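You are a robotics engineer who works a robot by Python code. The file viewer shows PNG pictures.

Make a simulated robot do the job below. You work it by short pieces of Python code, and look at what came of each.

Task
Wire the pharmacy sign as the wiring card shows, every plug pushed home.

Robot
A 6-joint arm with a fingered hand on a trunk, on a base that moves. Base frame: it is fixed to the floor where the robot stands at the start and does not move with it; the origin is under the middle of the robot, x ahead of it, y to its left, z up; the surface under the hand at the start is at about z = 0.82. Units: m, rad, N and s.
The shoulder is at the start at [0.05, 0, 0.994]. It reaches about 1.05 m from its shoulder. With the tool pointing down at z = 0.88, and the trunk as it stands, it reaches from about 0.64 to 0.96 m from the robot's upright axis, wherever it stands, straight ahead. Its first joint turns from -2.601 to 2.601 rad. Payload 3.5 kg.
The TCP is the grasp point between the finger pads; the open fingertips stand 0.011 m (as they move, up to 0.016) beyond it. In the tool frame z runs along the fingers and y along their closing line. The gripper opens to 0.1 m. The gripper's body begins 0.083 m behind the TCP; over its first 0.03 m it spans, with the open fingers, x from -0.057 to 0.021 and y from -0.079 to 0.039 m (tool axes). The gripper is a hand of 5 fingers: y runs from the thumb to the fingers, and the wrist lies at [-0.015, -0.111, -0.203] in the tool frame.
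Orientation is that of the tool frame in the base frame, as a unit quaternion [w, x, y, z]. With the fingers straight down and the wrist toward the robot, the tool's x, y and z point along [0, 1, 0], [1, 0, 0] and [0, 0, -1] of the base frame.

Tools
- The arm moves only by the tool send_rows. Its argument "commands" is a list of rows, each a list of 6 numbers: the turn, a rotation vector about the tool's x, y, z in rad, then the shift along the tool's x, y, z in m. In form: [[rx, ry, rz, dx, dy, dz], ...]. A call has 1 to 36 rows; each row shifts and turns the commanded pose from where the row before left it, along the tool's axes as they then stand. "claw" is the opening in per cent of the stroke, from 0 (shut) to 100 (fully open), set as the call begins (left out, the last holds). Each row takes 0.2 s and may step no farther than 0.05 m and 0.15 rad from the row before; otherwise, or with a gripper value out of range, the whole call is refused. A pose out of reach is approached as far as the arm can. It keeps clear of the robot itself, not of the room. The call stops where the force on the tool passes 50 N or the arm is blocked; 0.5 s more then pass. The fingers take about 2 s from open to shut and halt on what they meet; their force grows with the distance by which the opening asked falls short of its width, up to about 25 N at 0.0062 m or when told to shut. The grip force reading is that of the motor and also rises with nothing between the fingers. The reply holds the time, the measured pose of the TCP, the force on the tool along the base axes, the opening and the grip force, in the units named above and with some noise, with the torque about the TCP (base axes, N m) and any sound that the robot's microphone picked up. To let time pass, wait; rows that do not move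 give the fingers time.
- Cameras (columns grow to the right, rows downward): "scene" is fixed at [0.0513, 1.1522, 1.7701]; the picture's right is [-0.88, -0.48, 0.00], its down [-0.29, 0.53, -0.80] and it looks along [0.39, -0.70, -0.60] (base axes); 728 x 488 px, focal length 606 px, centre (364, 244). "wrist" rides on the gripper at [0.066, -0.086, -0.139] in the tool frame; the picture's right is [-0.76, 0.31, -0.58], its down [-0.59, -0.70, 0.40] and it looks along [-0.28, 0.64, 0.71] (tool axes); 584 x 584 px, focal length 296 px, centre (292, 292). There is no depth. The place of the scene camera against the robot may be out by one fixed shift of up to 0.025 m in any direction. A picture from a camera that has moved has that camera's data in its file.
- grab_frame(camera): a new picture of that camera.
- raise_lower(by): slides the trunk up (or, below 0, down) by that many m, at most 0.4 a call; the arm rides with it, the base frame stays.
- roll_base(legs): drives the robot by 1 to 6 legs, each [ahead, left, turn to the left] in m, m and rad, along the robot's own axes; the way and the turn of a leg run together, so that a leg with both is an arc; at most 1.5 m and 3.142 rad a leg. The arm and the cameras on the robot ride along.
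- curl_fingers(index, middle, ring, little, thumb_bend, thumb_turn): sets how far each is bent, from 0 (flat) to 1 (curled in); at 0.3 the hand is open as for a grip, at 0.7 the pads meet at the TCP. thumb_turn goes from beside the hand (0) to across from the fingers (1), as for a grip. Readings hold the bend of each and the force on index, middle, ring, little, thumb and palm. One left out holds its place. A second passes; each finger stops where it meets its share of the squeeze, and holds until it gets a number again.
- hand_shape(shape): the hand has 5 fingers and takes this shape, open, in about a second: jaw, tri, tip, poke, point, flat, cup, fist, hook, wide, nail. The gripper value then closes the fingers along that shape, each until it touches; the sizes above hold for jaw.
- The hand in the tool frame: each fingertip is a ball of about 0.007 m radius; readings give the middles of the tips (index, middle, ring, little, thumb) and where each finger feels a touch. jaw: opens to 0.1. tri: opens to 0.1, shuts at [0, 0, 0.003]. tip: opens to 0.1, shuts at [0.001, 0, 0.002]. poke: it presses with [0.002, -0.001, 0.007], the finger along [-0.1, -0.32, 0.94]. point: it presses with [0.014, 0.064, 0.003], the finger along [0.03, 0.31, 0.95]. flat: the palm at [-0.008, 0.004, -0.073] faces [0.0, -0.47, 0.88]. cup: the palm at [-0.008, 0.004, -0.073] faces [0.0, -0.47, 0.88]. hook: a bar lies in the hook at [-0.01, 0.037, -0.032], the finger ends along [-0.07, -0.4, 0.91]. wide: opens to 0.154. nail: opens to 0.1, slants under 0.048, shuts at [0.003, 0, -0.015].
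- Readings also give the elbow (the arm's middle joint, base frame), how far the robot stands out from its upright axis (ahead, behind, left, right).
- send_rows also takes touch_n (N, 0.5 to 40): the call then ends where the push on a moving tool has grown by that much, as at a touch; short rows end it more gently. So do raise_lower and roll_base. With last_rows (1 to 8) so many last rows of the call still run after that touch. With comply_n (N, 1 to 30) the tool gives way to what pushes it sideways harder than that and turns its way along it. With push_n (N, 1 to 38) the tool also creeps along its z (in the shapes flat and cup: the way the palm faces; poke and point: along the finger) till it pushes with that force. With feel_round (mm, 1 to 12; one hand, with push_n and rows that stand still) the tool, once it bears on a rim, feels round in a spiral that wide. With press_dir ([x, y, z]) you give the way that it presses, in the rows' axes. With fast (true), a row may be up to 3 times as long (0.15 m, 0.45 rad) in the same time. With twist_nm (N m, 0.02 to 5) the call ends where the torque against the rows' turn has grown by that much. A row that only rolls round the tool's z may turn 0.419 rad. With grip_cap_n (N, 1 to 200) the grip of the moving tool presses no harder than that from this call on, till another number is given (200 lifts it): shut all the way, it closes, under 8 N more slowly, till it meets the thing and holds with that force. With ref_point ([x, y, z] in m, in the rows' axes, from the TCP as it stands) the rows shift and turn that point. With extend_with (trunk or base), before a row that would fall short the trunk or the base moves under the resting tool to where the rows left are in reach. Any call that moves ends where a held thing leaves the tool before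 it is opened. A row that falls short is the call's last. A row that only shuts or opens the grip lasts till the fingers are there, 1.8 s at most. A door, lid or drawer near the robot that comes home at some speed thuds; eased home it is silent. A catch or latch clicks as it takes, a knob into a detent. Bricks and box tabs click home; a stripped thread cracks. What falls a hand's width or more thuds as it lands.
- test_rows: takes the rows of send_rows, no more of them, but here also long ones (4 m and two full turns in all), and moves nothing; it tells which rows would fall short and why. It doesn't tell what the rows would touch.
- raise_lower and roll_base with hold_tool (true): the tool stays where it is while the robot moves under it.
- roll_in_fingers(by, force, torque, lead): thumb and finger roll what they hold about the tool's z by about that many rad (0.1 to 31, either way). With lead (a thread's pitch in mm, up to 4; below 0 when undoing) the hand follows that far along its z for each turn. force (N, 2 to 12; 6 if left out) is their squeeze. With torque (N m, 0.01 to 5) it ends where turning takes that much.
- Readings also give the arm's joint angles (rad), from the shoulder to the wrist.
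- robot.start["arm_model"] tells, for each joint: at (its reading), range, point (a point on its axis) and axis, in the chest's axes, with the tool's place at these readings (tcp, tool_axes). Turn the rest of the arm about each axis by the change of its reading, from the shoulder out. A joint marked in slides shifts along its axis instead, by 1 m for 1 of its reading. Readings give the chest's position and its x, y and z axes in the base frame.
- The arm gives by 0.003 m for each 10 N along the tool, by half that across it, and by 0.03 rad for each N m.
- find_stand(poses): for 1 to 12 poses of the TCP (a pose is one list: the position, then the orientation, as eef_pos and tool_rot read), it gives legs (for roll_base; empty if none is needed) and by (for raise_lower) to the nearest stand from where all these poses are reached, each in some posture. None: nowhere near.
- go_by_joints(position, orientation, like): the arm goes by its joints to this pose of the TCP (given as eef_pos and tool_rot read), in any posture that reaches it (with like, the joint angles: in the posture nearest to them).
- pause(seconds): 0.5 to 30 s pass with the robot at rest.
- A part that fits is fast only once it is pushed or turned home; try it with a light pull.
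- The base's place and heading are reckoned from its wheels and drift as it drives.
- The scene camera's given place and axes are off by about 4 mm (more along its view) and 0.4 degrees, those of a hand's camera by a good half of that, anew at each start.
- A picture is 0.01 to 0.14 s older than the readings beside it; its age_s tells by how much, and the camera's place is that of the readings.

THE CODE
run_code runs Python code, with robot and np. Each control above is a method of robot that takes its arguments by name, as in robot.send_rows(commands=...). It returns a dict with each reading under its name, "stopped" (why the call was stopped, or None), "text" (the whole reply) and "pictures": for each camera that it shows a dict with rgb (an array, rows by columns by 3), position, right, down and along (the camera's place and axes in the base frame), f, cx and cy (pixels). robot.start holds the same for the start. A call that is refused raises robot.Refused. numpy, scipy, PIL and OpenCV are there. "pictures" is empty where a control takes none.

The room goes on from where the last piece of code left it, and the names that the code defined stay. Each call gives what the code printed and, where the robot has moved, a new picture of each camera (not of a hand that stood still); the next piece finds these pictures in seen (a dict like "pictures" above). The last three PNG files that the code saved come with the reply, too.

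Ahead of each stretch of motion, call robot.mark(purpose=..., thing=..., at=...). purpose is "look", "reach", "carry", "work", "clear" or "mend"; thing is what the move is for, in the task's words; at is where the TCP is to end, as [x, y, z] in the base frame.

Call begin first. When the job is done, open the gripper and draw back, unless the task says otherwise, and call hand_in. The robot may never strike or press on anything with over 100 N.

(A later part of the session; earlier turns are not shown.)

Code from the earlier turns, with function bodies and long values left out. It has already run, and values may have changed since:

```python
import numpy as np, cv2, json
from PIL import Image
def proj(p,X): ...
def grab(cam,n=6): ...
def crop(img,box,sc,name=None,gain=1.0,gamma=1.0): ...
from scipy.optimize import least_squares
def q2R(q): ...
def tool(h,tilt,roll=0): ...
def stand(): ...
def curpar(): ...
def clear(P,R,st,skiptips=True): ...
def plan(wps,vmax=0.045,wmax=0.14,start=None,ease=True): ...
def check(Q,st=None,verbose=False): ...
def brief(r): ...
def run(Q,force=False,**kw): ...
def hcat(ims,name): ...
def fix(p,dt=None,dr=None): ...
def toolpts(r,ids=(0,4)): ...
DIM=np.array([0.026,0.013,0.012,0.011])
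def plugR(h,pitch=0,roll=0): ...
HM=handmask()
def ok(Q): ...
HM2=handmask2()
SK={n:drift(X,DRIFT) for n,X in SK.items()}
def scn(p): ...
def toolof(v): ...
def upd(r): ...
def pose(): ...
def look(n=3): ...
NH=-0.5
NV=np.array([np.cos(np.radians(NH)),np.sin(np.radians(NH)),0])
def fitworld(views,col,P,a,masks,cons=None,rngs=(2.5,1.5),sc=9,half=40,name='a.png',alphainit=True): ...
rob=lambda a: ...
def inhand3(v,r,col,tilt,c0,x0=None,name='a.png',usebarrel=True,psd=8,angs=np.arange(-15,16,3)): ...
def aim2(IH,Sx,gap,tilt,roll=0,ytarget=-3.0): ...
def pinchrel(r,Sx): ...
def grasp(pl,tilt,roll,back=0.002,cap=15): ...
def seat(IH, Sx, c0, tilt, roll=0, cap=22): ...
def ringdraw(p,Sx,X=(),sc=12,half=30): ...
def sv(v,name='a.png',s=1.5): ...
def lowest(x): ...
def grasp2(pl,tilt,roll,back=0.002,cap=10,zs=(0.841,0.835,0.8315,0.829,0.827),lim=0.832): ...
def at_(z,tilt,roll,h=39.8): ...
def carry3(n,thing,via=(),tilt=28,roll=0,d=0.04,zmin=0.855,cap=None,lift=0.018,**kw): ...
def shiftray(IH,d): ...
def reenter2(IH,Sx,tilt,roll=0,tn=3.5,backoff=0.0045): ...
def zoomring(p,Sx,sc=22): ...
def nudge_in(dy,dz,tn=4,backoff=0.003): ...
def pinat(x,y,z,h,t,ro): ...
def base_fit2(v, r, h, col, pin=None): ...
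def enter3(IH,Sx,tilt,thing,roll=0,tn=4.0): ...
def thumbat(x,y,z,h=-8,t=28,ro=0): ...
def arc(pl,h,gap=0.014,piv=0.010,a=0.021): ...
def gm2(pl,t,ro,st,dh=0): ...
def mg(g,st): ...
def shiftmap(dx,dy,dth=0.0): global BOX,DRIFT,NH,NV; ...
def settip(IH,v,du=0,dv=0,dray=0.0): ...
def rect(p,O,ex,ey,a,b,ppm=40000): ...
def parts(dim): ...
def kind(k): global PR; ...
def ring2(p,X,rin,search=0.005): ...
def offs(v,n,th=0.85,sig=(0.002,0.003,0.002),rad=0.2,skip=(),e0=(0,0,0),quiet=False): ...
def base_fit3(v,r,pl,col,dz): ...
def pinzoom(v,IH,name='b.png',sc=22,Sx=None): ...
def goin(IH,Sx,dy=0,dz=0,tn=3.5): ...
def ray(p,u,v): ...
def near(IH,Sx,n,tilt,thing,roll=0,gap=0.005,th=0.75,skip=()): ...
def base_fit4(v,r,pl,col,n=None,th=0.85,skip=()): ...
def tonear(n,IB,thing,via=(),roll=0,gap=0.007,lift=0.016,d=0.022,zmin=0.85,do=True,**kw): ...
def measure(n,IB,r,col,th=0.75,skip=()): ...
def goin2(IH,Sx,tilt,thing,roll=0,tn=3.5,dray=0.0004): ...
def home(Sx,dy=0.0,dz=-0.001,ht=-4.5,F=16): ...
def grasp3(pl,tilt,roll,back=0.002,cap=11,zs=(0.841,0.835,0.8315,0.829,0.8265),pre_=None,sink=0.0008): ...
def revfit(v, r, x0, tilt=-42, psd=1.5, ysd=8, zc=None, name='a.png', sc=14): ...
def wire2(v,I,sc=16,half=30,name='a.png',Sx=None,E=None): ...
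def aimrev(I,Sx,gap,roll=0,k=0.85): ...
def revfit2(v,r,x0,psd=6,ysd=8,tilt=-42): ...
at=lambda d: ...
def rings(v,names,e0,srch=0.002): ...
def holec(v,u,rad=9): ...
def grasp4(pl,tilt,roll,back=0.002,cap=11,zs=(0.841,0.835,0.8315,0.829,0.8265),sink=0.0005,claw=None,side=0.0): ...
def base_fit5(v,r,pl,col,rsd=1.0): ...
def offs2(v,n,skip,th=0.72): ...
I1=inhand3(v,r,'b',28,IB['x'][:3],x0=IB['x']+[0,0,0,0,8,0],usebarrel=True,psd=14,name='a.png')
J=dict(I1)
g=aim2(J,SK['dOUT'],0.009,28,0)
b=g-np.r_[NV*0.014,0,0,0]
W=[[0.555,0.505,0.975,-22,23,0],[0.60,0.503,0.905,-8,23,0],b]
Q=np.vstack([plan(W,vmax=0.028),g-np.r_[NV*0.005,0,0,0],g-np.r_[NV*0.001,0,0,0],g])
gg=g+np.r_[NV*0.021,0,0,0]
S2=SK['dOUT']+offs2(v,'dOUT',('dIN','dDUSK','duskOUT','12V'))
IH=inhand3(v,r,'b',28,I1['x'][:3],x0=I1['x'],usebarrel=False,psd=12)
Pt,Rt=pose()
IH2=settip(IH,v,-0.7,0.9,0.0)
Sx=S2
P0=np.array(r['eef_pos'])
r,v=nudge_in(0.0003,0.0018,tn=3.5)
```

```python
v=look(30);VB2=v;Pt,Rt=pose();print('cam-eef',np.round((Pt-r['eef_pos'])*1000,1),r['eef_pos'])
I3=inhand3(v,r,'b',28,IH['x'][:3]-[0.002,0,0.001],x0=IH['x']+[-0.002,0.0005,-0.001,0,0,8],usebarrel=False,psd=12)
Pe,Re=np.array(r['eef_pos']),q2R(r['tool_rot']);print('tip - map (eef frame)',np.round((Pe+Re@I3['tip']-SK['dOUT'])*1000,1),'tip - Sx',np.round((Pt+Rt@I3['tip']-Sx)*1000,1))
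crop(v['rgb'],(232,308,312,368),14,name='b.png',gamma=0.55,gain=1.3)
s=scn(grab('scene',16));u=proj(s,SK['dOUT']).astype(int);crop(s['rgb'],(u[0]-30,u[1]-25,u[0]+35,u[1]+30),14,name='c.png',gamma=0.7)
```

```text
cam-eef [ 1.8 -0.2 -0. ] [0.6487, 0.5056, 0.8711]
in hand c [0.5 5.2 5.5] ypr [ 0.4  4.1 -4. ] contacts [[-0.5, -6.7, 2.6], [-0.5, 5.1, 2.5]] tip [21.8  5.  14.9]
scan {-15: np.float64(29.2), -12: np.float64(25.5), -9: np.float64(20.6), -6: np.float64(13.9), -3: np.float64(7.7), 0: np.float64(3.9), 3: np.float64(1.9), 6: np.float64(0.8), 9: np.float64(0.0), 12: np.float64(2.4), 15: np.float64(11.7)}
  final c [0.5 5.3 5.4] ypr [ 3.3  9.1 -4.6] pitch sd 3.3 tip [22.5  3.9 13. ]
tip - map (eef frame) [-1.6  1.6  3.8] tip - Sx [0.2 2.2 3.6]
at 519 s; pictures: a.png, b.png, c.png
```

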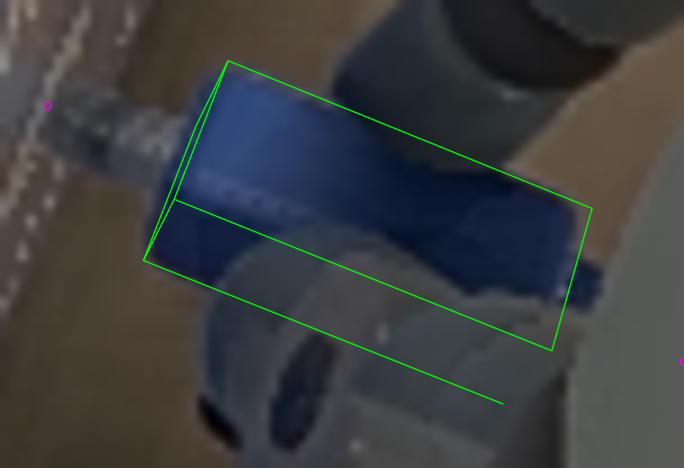

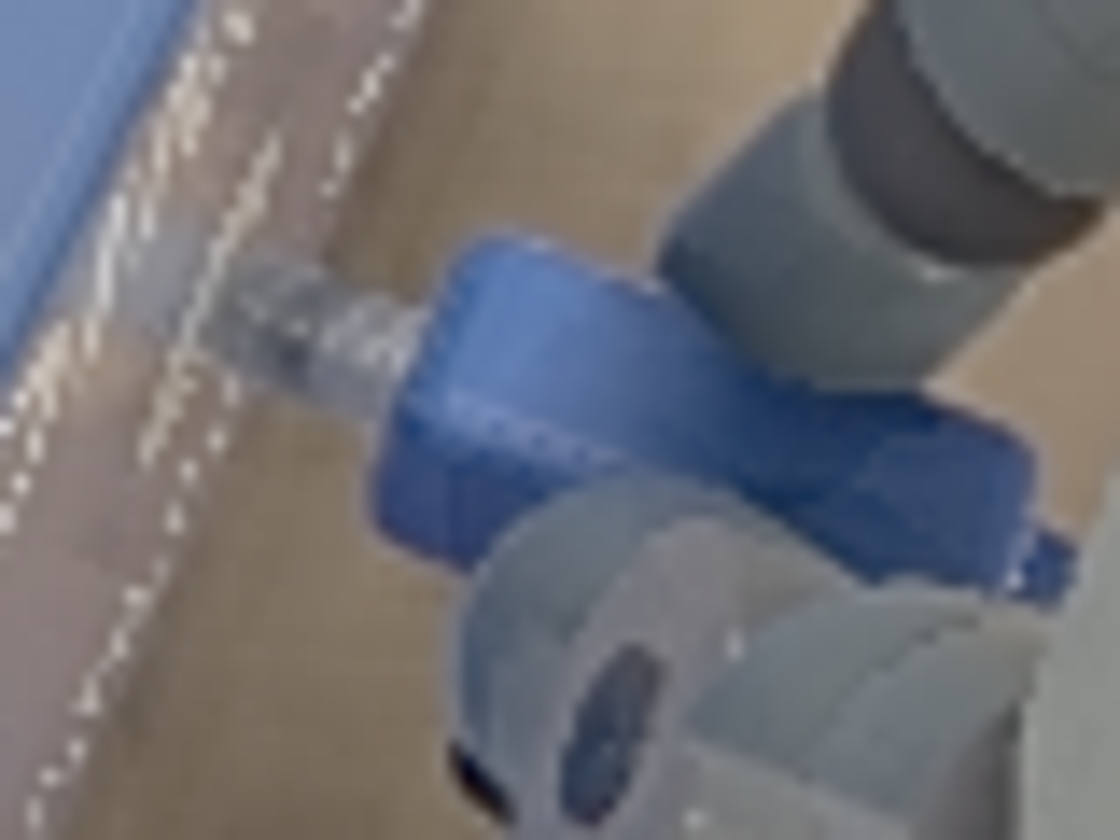

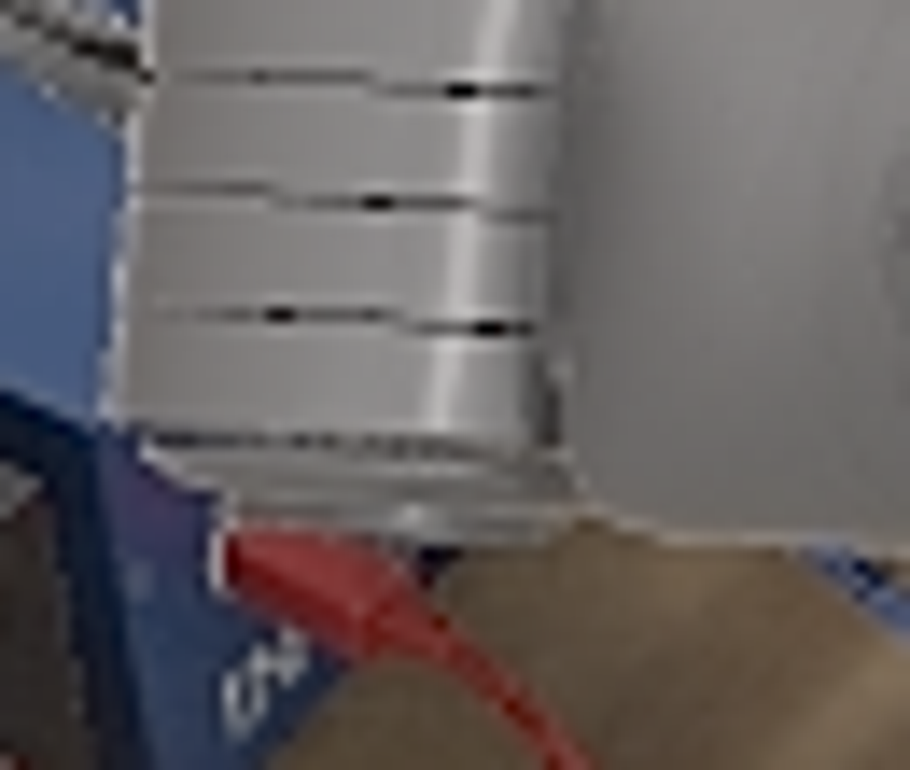

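```python
p=curpar();g=p+np.r_[-0.004,-0.0013,-0.0022,0,0,0];a=p+np.r_[-0.003,-0.0003,-0.0005,0,0,0]
r=run(np.array([a,g]),force=True);print(r['touch'],r['fingertips'][0],r['fingertips'][4])
v=look(30);VB3=v;Pt,Rt=pose();print('cam-eef',np.round((Pt-r['eef_pos'])*1000,1));S2=SK['dOUT']+offs2(v,'dOUT',('dIN','dDUSK','duskOUT','12V'),th=0.6)
I4=inhand3(v,r,'b',28,I3['x'][:3],x0=np.r_[I3['x'][:3],0,4,4],usebarrel=False,psd=5);print('tip-socket',np.round((Pt+Rt@I4['tip']-S2)*1000,1));_=pinzoom(v,I4,Sx=S2)
crop(v['rgb'],(222,303,312,368),13,name='c.png',gamma=0.55,gain=1.3)
```

```text
rows 2 margin 0.622 joint 3 row 1 clear (0.0217, 'boxes', 2) row 0 max joint step 0.00
t 519.9 stop: None | pose [0.6466 0.5021 0.8693] [-2.1 23.  -0.2] F [0.6, 0.1, 0.5] gap 0.0112 grip 4.2 ff 3.7 3.9 {}
[[0.0005, 0.0122, 0.0026], None, None, None, [0.0014, -0.0001, 0.0025]] [0.0003, 0.0159, 0.0024] [0.0023, -0.0055, 0.0028]
cam-eef [ 1.   0.1 -0.2]
dOUT offset mm [ 0.6 -1.7  0.5] sd [0.3 1.1 1.9] {'dOUT': 0.7} rms 0.30
in hand c [0.6 5.9 5.5] ypr [-1.2  3.7 -4.8] contacts [[-1.1, -6.5, 2.1], [-0.6, 5.7, 3.6]] tip [21.8  6.4 15.1]
scan {-15: np.float64(14.1), -12: np.float64(9.6), -9: np.float64(5.4), -6: np.float64(1.8), -3: np.float64(0.0), 0: np.float64(0.8), 3: np.float64(2.9), 6: np.float64(5.1), 9: np.float64(8.2), 12: np.float64(13.8), 15: np.float64(23.6)}
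  final c [0.6 6.  5.5] ypr [-2.3  2.2 -4.6] pitch sd 2.8 tip [21.6  7.  15.6]
tip-socket [-3.2 -3.1 -1.5]
at 520 s; pictures: scene, wrist, a.png, b.png, c.png
```

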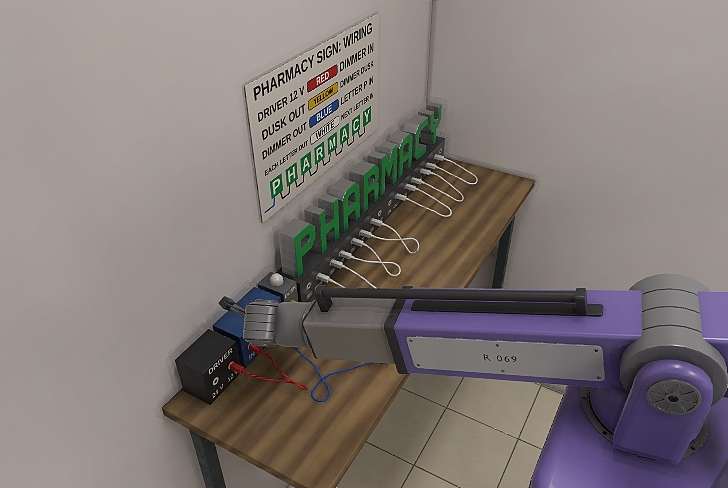

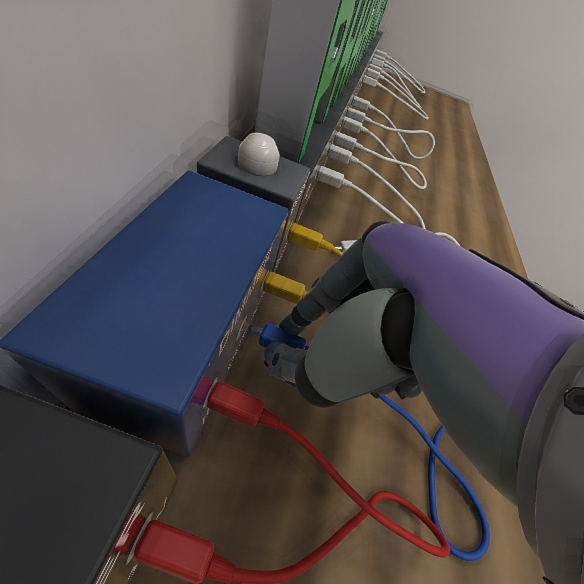

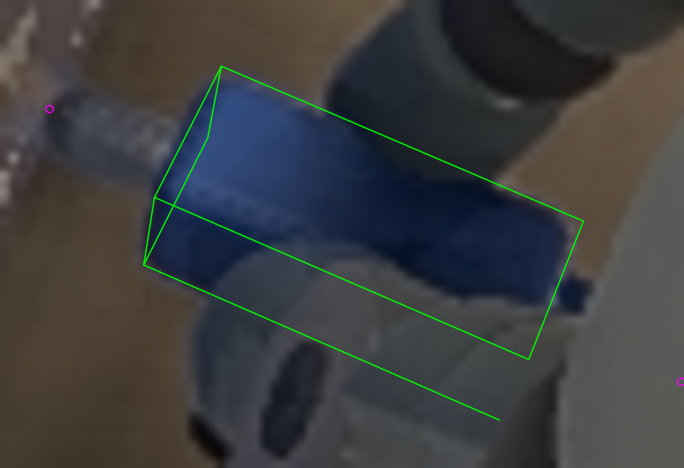

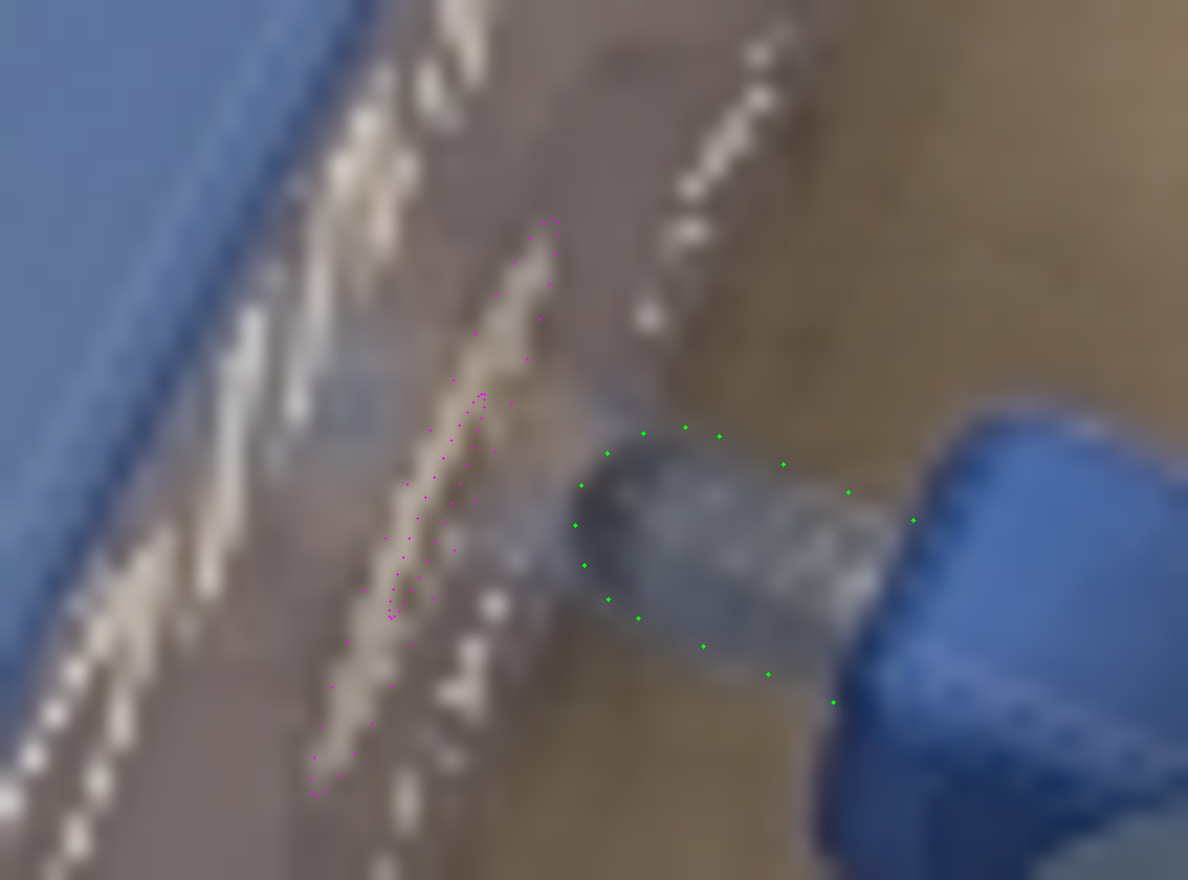

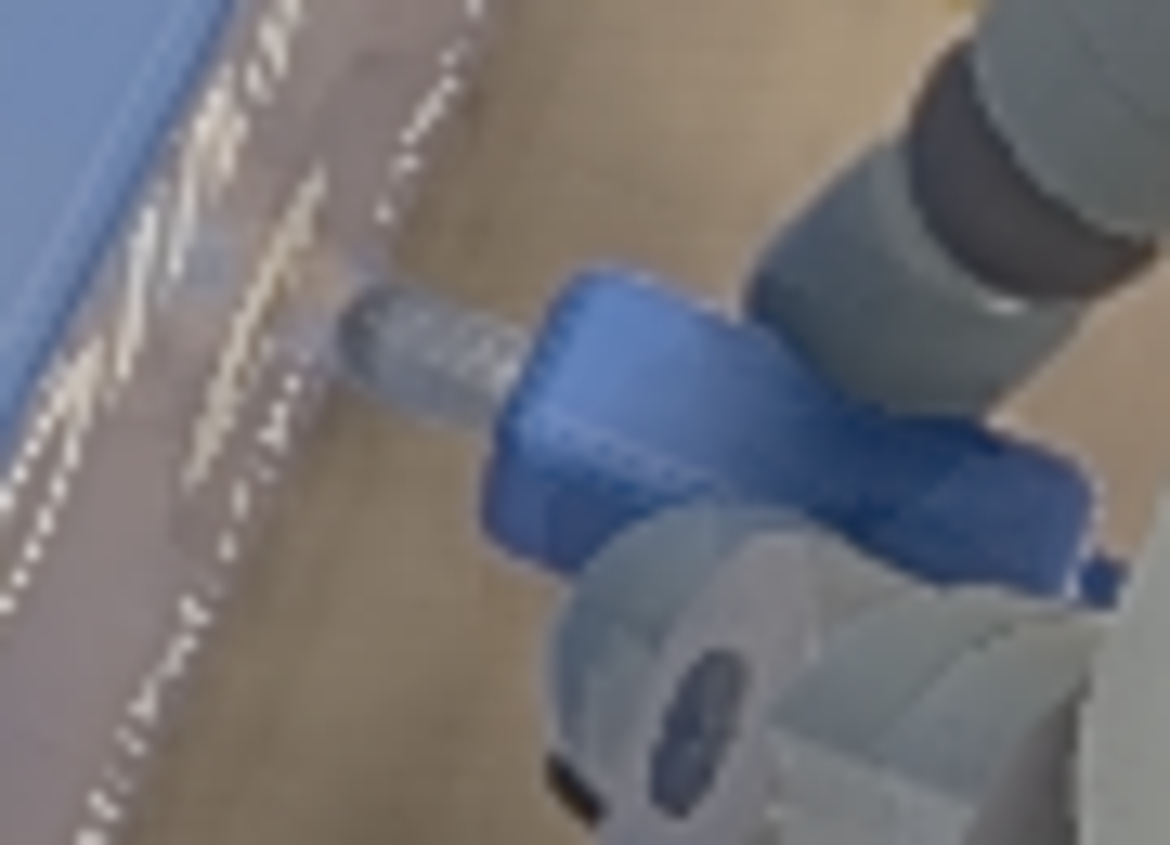

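```python
def seatfit(v,names,cols,e0=(0,0,0)):
    p=fix(v);out={};ims=[]
    for n_,c_ in zip(names,cols):
        C=SK[n_]+e0-NV*(DIM[0]/2+0.0004);ray_=(C-p['position']);ray_/=np.linalg.norm(ray_)
        cons=lambda x:np.r_[((x[:3]-C)@ray_)/0.0002,(x[3]-NH)/0.5,x[4]/0.8,x[5]/30]
        x,im=fitworld([p],c_,C,[NH,0,0],[HM|HM2],cons,name=None,half=48,sc=4);ims.append(im[0])
        F=x[:3]+plugR(*x[3:])[:,0]*(DIM[0]/2+0.0004);out[n_]=proj(p,F);print(n_,np.round((F-SK[n_])*1000,1),np.round(x[3:],1),np.round(ray_,2))
    hcat(ims,'a.png');return out
ob=seatfit(v,['12V','dIN','dDUSK','duskOUT'],'rryy',e0=S2-SK['dOUT']);p=fix(v);ob['dOUT']=proj(p,S2)
for use in (list(ob),['12V','dIN','dOUT'],['dOUT','dDUSK','duskOUT']):
    o=least_squares(lambda d:np.r_[np.concatenate([(proj(p,SK[k]+d)-ob[k])/(0.3 if k=='dOUT' else 0.7) for k in use]),d/0.004],np.zeros(3),x_scale=0.001);print(use,np.round(o.x*1000,1),np.round(o.fun[:-3],1))
print({k:np.round(SK[k],4) for k in ('24V','12V','dIN','dOUT','dDUSK','duskOUT','Pin')})
```

```text
12V [ 0.1 -1.7  0.5] [-0.7  0.7 -1.1] [ 0.04  0.07 -1.  ]
dIN [ 0.4 -1.4  0.3] [-2.7  0.4  4.4] [ 0.03 -0.3  -0.95]
dDUSK [ 0.8 -1.8  0.6] [ -0.4   0.1 -68.1] [ 0.02 -0.64 -0.77]
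duskOUT [ 1.1 -1.3  0.3] [-0.7  1.2 67.3] [ 0.02 -0.77 -0.63]
['12V', 'dIN', 'dDUSK', 'duskOUT', 'dOUT'] [ 0.5 -1.7  0.3] [-1.3 -0.5 -0.  -0.8  0.4  0.7  1.2 -0.   0.4  0.5]
['12V', 'dIN', 'dOUT'] [ 0.5 -1.7  0.3] [-1.1 -0.3  0.1 -0.7  0.7  0.6]
['dOUT', 'dDUSK', 'duskOUT'] [ 0.7 -2.  -0. ] [-0.3 -0.2  0.1  0.6  0.9 -0. ]
{'24V': array([0.6772, 0.646 , 0.8641]), '12V': array([0.6768, 0.601 , 0.8641]), 'dIN': array([0.6763, 0.541 , 0.8641]), 'dOUT': array([0.6759, 0.4991, 0.8641]), 'dDUSK': array([0.6756, 0.4573, 0.8641]), 'duskOUT': array([0.6751, 0.3967, 0.8641]), 'Pin': array([0.6745, 0.3309, 0.8641])}
at 520 s; pictures: a.png
```

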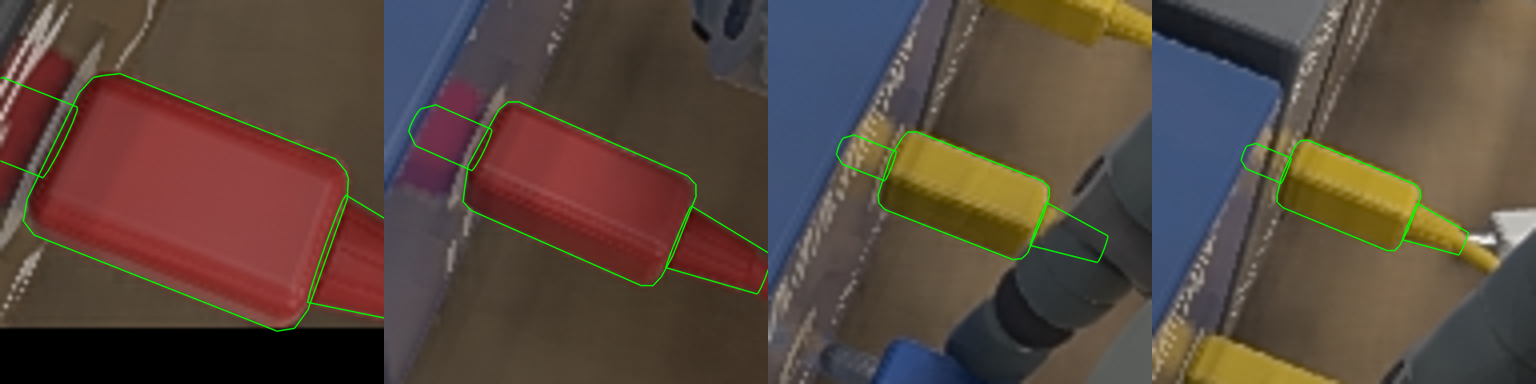

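```python
def regseat(v,names,cols,e0=(0,0,0)):
    ob=seatfit(v,names,cols,e0=np.array(e0));p=fix(v)
    o=least_squares(lambda d:np.r_[np.concatenate([(proj(p,SK[k]+d)-ob[k])/0.6 for k in ob]),d/0.004],np.zeros(3),x_scale=0.001);print('offset',np.round(o.x*1000,1),np.round(o.fun[:-3],1));return o.x
for VV in (VB2,VB3):
    e_=regseat(VV,['12V','dIN','dDUSK','duskOUT'],'rryy',(0.0005,-0.001,0));P_,R_=toolof(VV);print('TCP - socket',np.round((P_-SK['dOUT']-e_)*1000,1),'socket in tool',np.round(R_.T@(SK['dOUT']+e_-P_)*1000,1),'free tip',np.round((P_+R_@I4['tip']-SK['dOUT']-e_)*1000,1))
A=[np.array(crop(VV['rgb'],(232,308,312,358),9,gamma=0.55,gain=1.3)) for VV in (VB2,VB3)];Image.fromarray(np.vstack(A)).save('b.png')
```

```text
12V [ 0.  -0.2  0.2] [-0.7  0.9 -2.4] [ 0.02  0.05 -1.  ]
dIN [ 0.2 -0.1 -0.4] [-2.7  0.4  5.5] [ 0.02 -0.31 -0.95]
dDUSK [ 0.6 -0.8 -0.1] [ -0.4  -0.  -68. ] [ 0.01 -0.64 -0.76]
duskOUT [ 0.8 -0.4 -0.6] [-0.7  0.7 70.1] [ 0.01 -0.77 -0.63]
offset [ 0.2 -0.2 -0. ] [-0.7 -0.2  0.1 -0.6  0.3  1.2  1.1 -0.1]
TCP - socket [-25.7   6.5   7. ] socket in tool [21.2  5.5 16.6] free tip [-0.  -1.4  1. ]
12V [ 0.2 -1.7  0.1] [-0.7  0.7 -1.4] [ 0.04  0.07 -1.  ]
dIN [ 0.4 -1.5  0. ] [-2.8  0.3  4.7] [ 0.03 -0.29 -0.96]
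dDUSK [ 0.8 -1.6  0.5] [ -0.5   0.  -11.9] [ 0.02 -0.64 -0.77]
duskOUT [ 1.1 -1.1  0.4] [-0.7  1.1 67.1] [ 0.02 -0.77 -0.64]
offset [ 0.4 -1.7 -0. ] [-1.1 -0.4  0.2 -0.5  0.6  1.   1.4  0.4]
TCP - socket [-28.8   4.8   5. ] socket in tool [24.7  3.8 15.9] free tip [-3.1 -3.1 -1. ]
at 520 s; pictures: a.png, b.png
```

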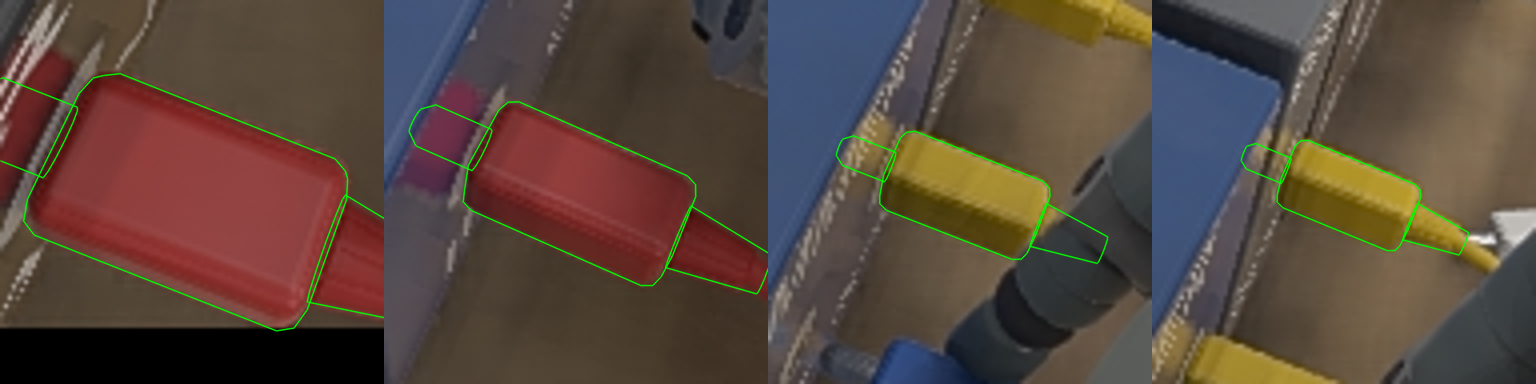

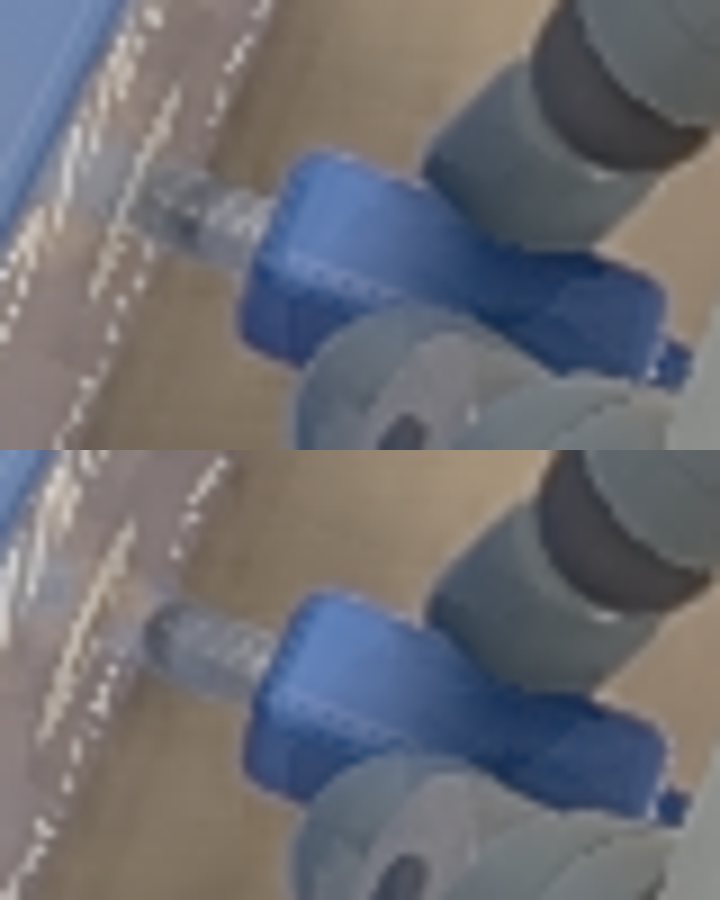

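```python
v=look(60);p=fix(v);Pt,Rt=pose();T=Pt+Rt@I4['tip'];Sx=SK['dOUT']+[0.0005,-0.0017,0.0001]
# rectified picture: columns along the face normal (mm), rows along the in-plane direction
ray_=(Sx-p['position']);ray_/=np.linalg.norm(ray_);w_=np.cross(NV,ray_);w_/=np.linalg.norm(w_);w_*=np.sign(w_[2])
xs=np.arange(-16,10.01,0.025);ws=np.arange(11,-11.01,-0.025);X,W_=np.meshgrid(xs,ws);uv=proj(p,Sx+X[...,None]*NV/1000+W_[...,None]*w_/1000)-0.5
im=cv2.remap(v['rgb'].astype(np.float32),uv[...,0].astype(np.float32),uv[...,1].astype(np.float32),cv2.INTER_CUBIC)
def grid(a):
    a=a.copy()
    for k in range(-16,11):
        c=int((k+16)/0.025);cv2.line(a,(c,0),(c,14 if k%5 else 30),(0,255,0),1);cv2.line(a,(c,a.shape[0]-14),(c,a.shape[0]),(0,255,0),1)
    for k in range(-11,12):
        c=int((11-k)/0.025);cv2.line(a,(0,c),(14 if k%5 else 30,c),(0,255,0),1)
    cv2.drawMarker(a,(640,440),(255,0,255),0,20,1);return a
Image.fromarray(grid((255*np.clip((im-25)/90,0,1)**0.8).astype(np.uint8))).save('a.png')
d=(im[...,2]-im[...,0])/(im.sum(2)+20);Image.fromarray(grid(np.repeat((255*np.clip((d+0.09)/0.16,0,1)).astype(np.uint8)[...,None],3,2))).save('b.png');print(ray_,w_,'grazing',np.degrees(np.arcsin(ray_@NV)))
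```

```text
[ 0.1065 -0.4958 -0.8619] [-0.0076 -0.8672  0.4979] grazing 6.361314597296951
at 520 s; pictures: a.png, b.png
```

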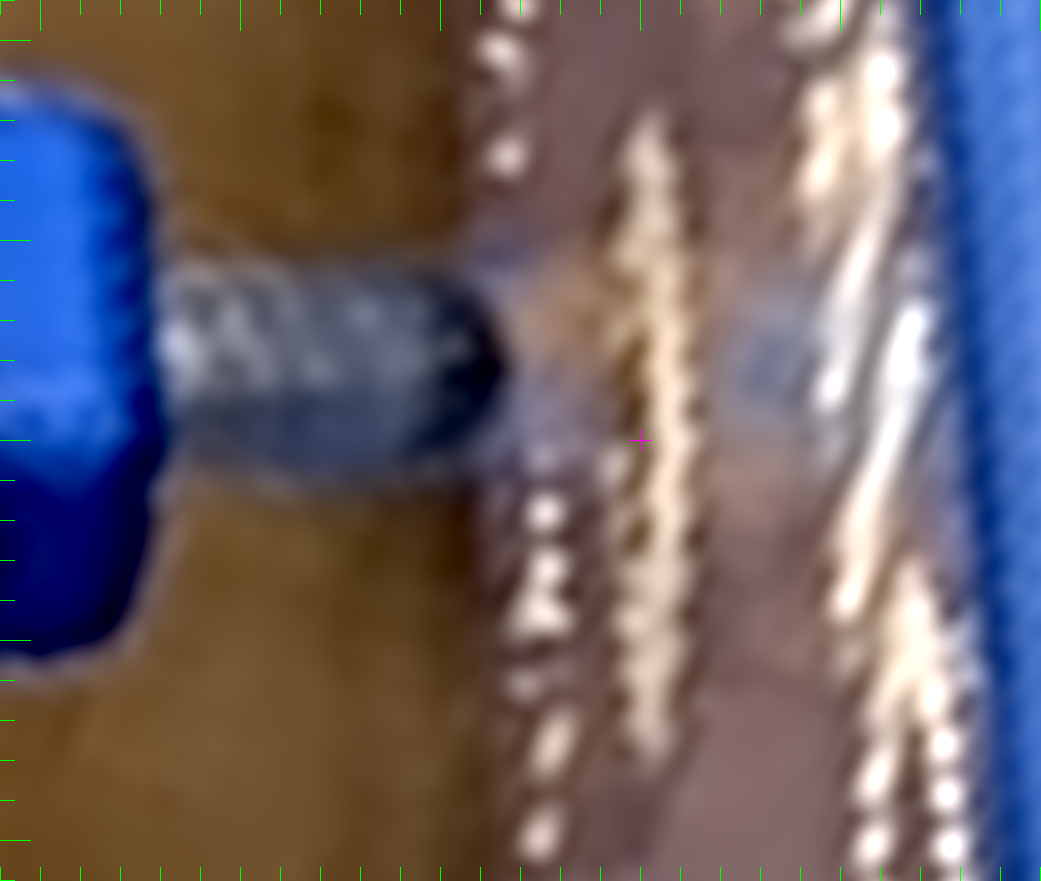

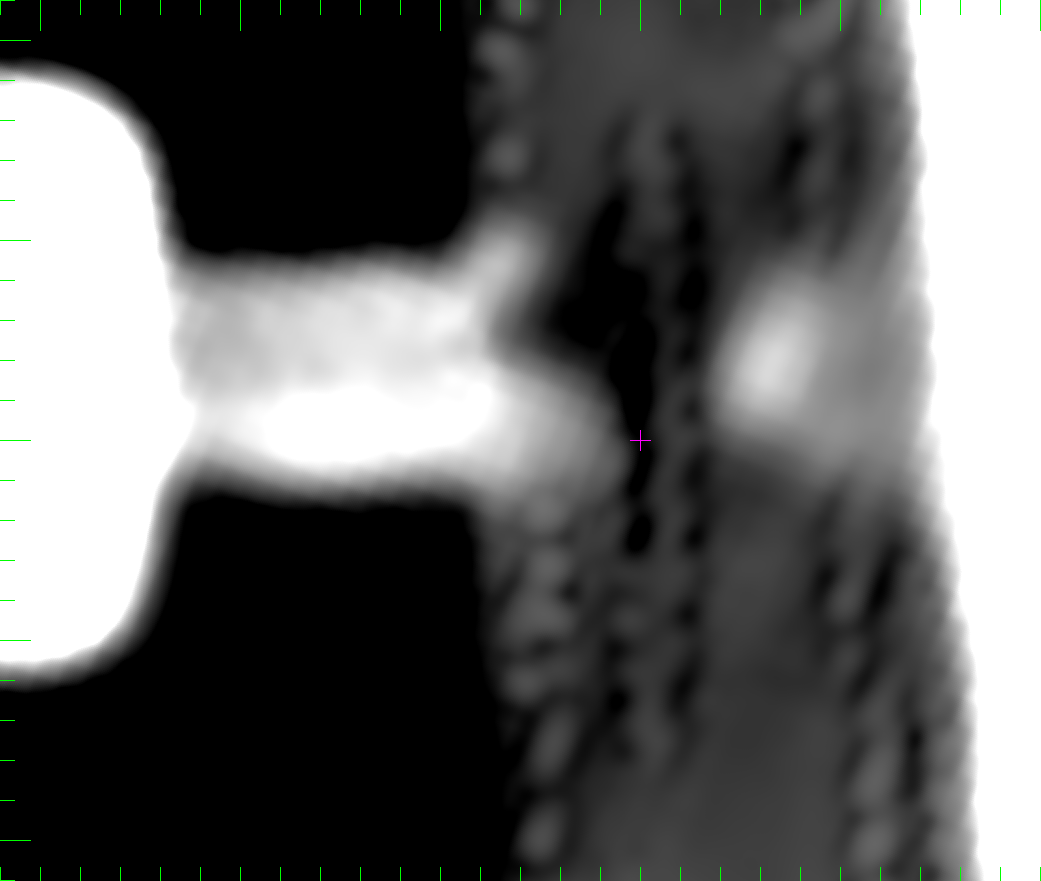

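```python
def rect(v,Sx,lo=25,rg=90):
    p=fix(v);ray_=(Sx-p['position']);ray_/=np.linalg.norm(ray_);w_=np.cross(NV,ray_);w_/=np.linalg.norm(w_);w_*=np.sign(w_[2])
    xs=np.arange(-16,10.01,0.025);ws=np.arange(11,-11.01,-0.025);X,W_=np.meshgrid(xs,ws);uv=proj(p,Sx+X[...,None]*NV/1000+W_[...,None]*w_/1000)-0.5
    im=cv2.remap(v['rgb'].astype(np.float32),uv[...,0].astype(np.float32),uv[...,1].astype(np.float32),cv2.INTER_CUBIC);print('grazing',np.degrees(np.arcsin(ray_@NV)))
    return grid((255*np.clip((im-lo)/rg,0,1)**0.8).astype(np.uint8))
Image.fromarray(rect(VB2,SK['dOUT']+[0.0003,-0.0002,0.0])).save('a.png')
```

```text
grazing 5.265686945594764
at 520 s; pictures: a.png
```

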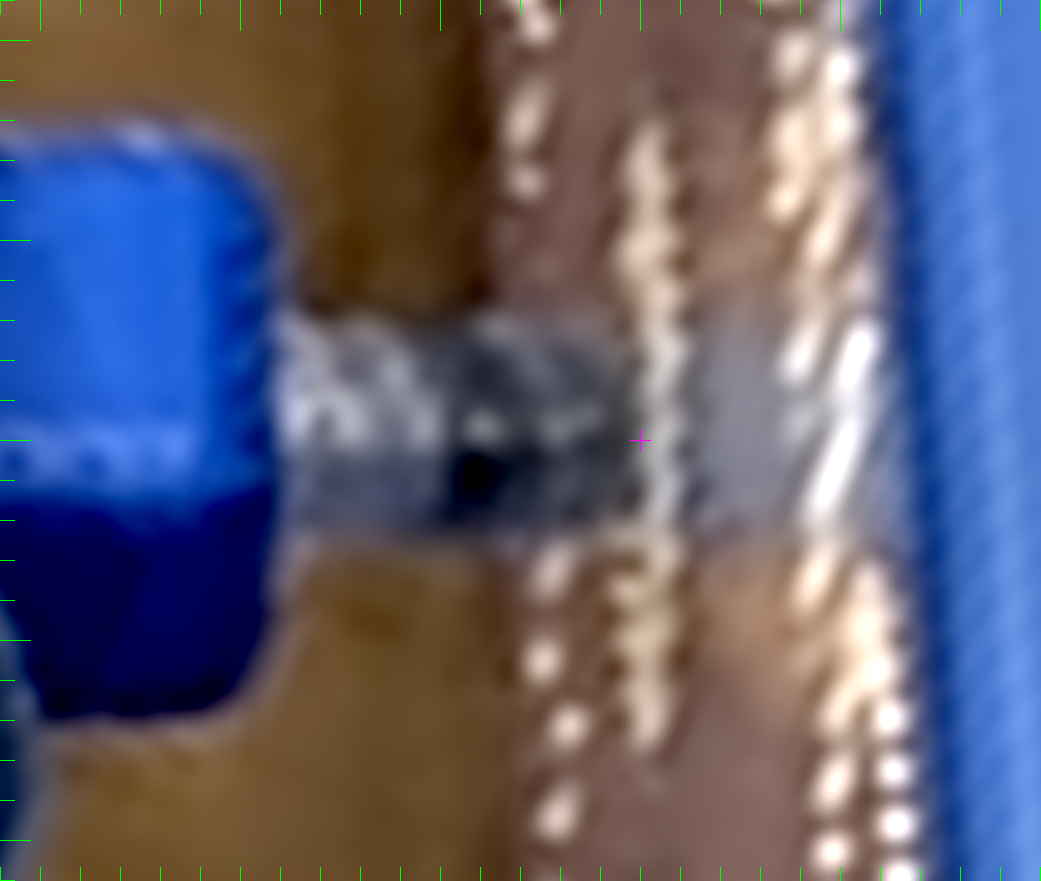

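```python
p=curpar();s_=np.r_[0,0.0017,-0.0005,0,0,0];at=lambda d:p+s_+np.r_[NV*d,0,0,0]
robot.mark(purpose="work",thing="blue plug into DIMMER OUT",at=[float(k) for k in at(0.012)[:3]])
P0=np.array(r['eef_pos']);r=run(np.array([at(0.0003),at(0.0015),at(0.004),at(0.0075),at(0.011)]),touch_n=3.5,force=True);v=look(16);print(np.round((np.array(r['eef_pos'])-P0)*1000,1),r['touch'],r['fingertips'][0],r['fingertips'][4])
e_=regseat(v,['12V','dIN','dDUSK','duskOUT'],'rryy',(0.0005,-0.001,0));Sx=SK['dOUT']+e_;print('TCP - socket',np.round((pose()[0]-Sx)*1000,1));pinchrel(r,Sx);Image.fromarray(rect(v,Sx)).save('a.png')
```

```text
rows 5 margin 0.628 joint 3 row 0 clear (0.0105, 'boxes', 2) row 4 max joint step 0.00
t 521.4 stop: stopped in row 5: the force on the tool changed by as much as was asked; the commanded pose now lies on the row's line, as far along as the tool got | pose [0.6519 0.5047 0.868 ] [-2.1 23.  -0.2] F [-0.2, 0.2, -0.5] gap 0.0133 grip 6.8 ff 5.0 4.7 {}
[ 5.3  2.6 -1.3] [[0.0011, 0.0132, 0.0022], None, None, None, [0.0015, 0.0005, 0.0017]] [0.0006, 0.0148, 0.003] [0.0016, -0.004, 0.0018]
12V [ 0.1 -0.1  0.1] [-0.7  0.6 -2.6] [ 0.01  0.05 -1.  ]
dIN [ 0.3 -0.  -0.4] [-2.6  0.3  6.5] [ 0.01 -0.31 -0.95]
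dDUSK [ 0.7 -1.1  0.1] [ -0.5  -0.  -20.3] [ 0.   -0.65 -0.76]
duskOUT [ 1.  -0.7 -0.2] [-0.7  0.9 68.5] [ 0.   -0.78 -0.63]
offset [ 0.3 -0.1  0.5] [-1.  -0.1  0.3 -1.   0.2  1.5  1.3  0.1]
TCP - socket [-24.5   6.5   4.7]
pinch-socket mm [-22.8  -0.4   3.4]
grazing 4.914399995173554
at 533 s; pictures: scene, wrist, a.png
```

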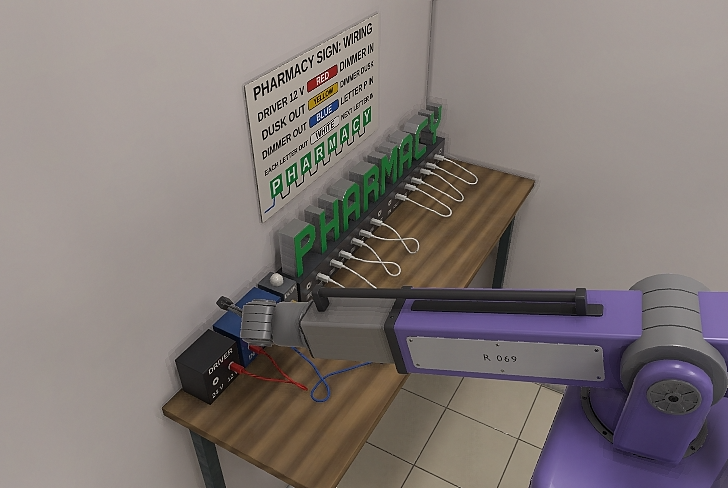

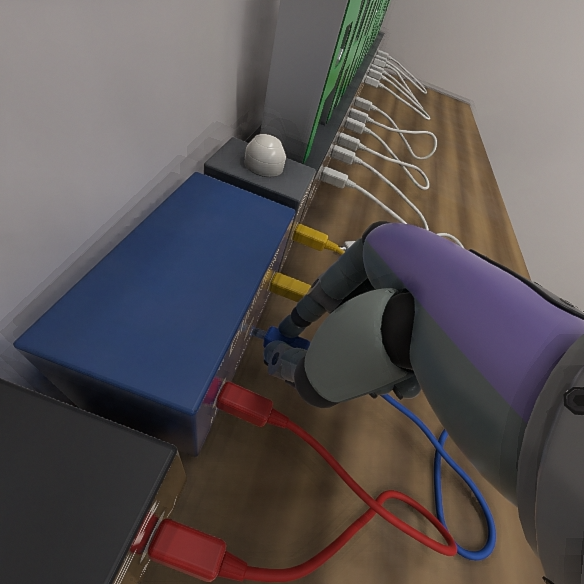

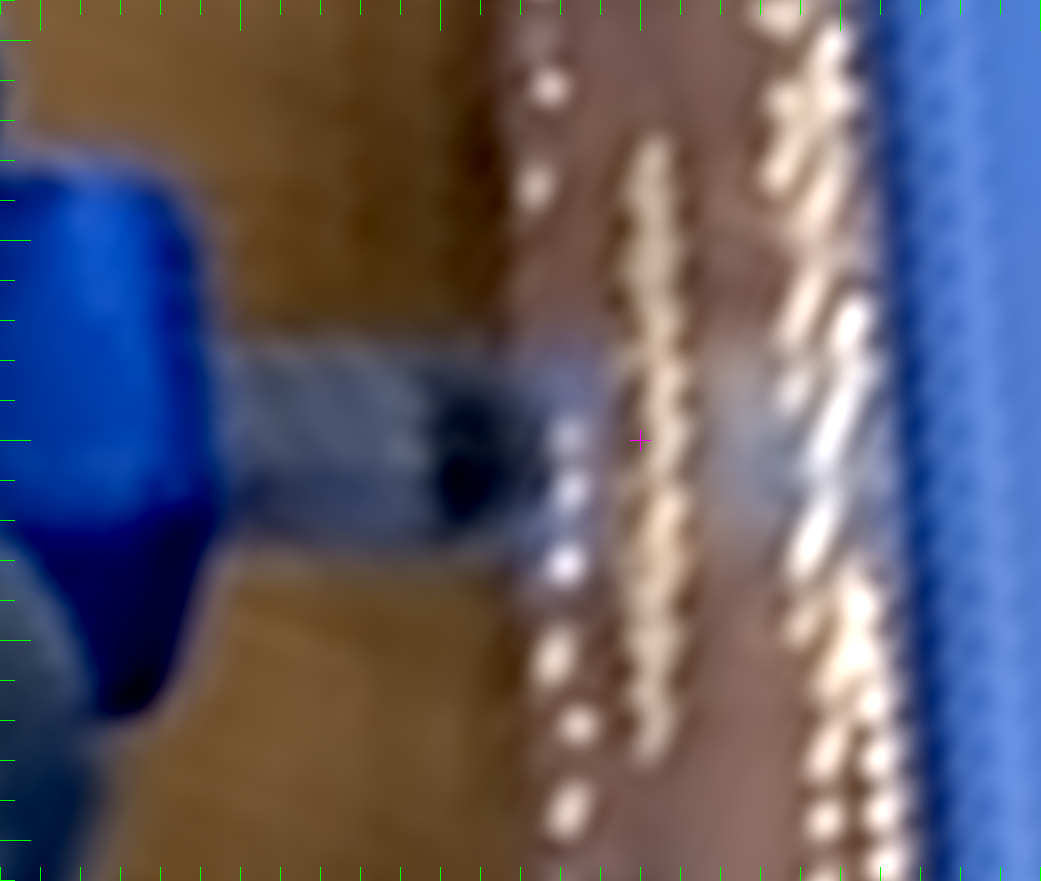

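```python
r=upd(robot.pause(seconds=0.5));brief(r);print(r['touch'],r['fingertips'][0],r['fingertips'][4]);v=look(30);VB4=v
crop(v['rgb'],(232,305,322,370),13,name='a.png',gamma=0.55,gain=1.3)
```

```text
t 537.2 stop: None | pose [0.6518 0.5047 0.868 ] [-2.1 23.  -0.2] F [0.5, 0.0, 0.1] gap 0.0119 grip 5.3 ff 3.5 3.3 {'mean force': [-0.05, 0.15, 0.31]}
[[0.0009, 0.0133, 0.0029], None, None, None, [0.0019, 0.0009, 0.0034]] [0.0003, 0.0146, 0.0028] [0.0028, -0.0048, 0.0022]
at 540 s; pictures: scene, wrist, a.png
```

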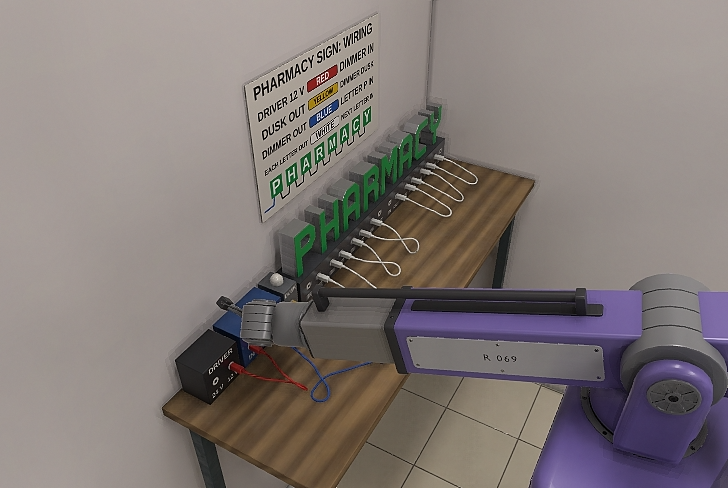

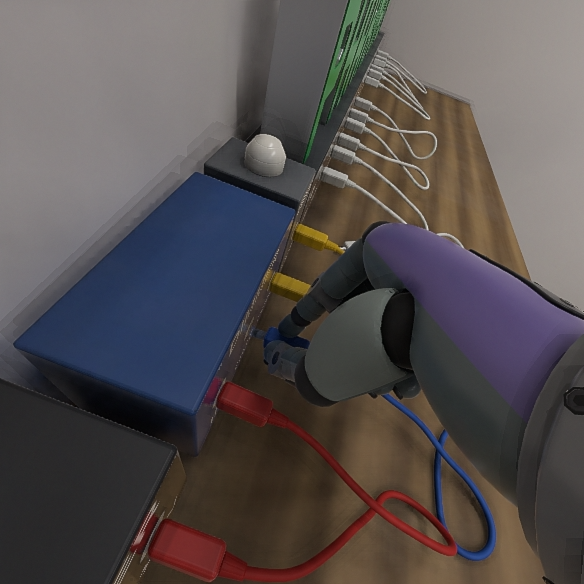

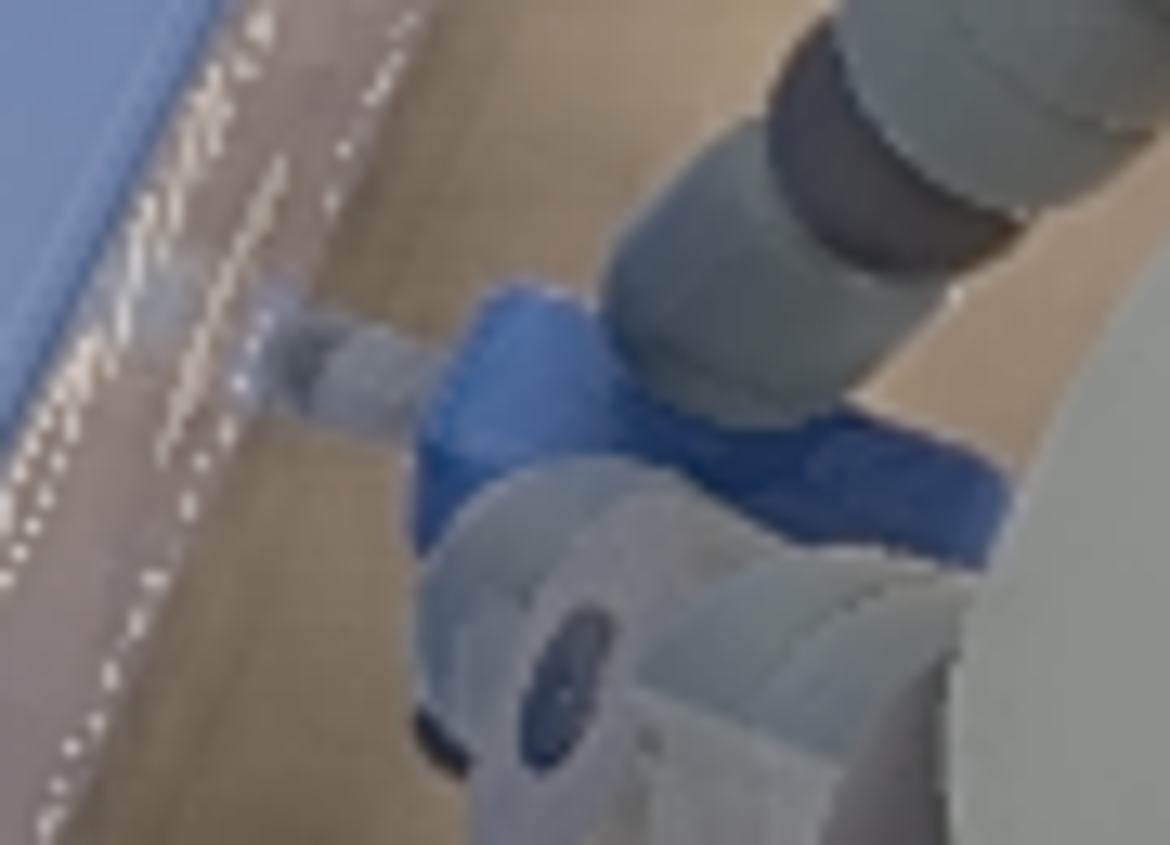

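```python
p=curpar();a=p+np.r_[-0.012,0,-0.001,0,1,0];b=np.array([0.616,0.507,0.846,-2,31,2]);g=np.array([0.613,0.507,0.8335,-2,32,2])
robot.mark(purpose="mend",thing="blue plug, set down to regrip",at=[float(k) for k in g[:3]])
Q=np.vstack([plan([a,b],vmax=0.02),(b+g)/2,g])
if check(Q) and ok(Q): r=run(Q)
print(r['touch'],toolpts(r));v=look(6);crop(v['rgb'],(205,275,335,395),7,name='a.png',gamma=0.7)
```

```text
rows 6 margin 0.411 joint 3 row 4 clear (0.0138, 'table', 6) row 5 max joint step 0.07
rows 6 margin 0.411 joint 3 row 4 clear (0.0138, 'table', 6) row 5 max joint step 0.07
t 541.2 stop: None | pose [0.6126 0.5061 0.8328] [-1.6 32.   1.8] F [0.1, 0.0, 4.3] gap 0.0102 grip 8.5 ff 4.0 4.5 {}
[[0.001, 0.0125, 0.0028], None, None, None, [0.0022, 0.0012, 0.0023]] [[0.6139 0.4915 0.8301]
 [0.6163 0.5108 0.8326]]
at 541 s; pictures: scene, wrist, a.png
```

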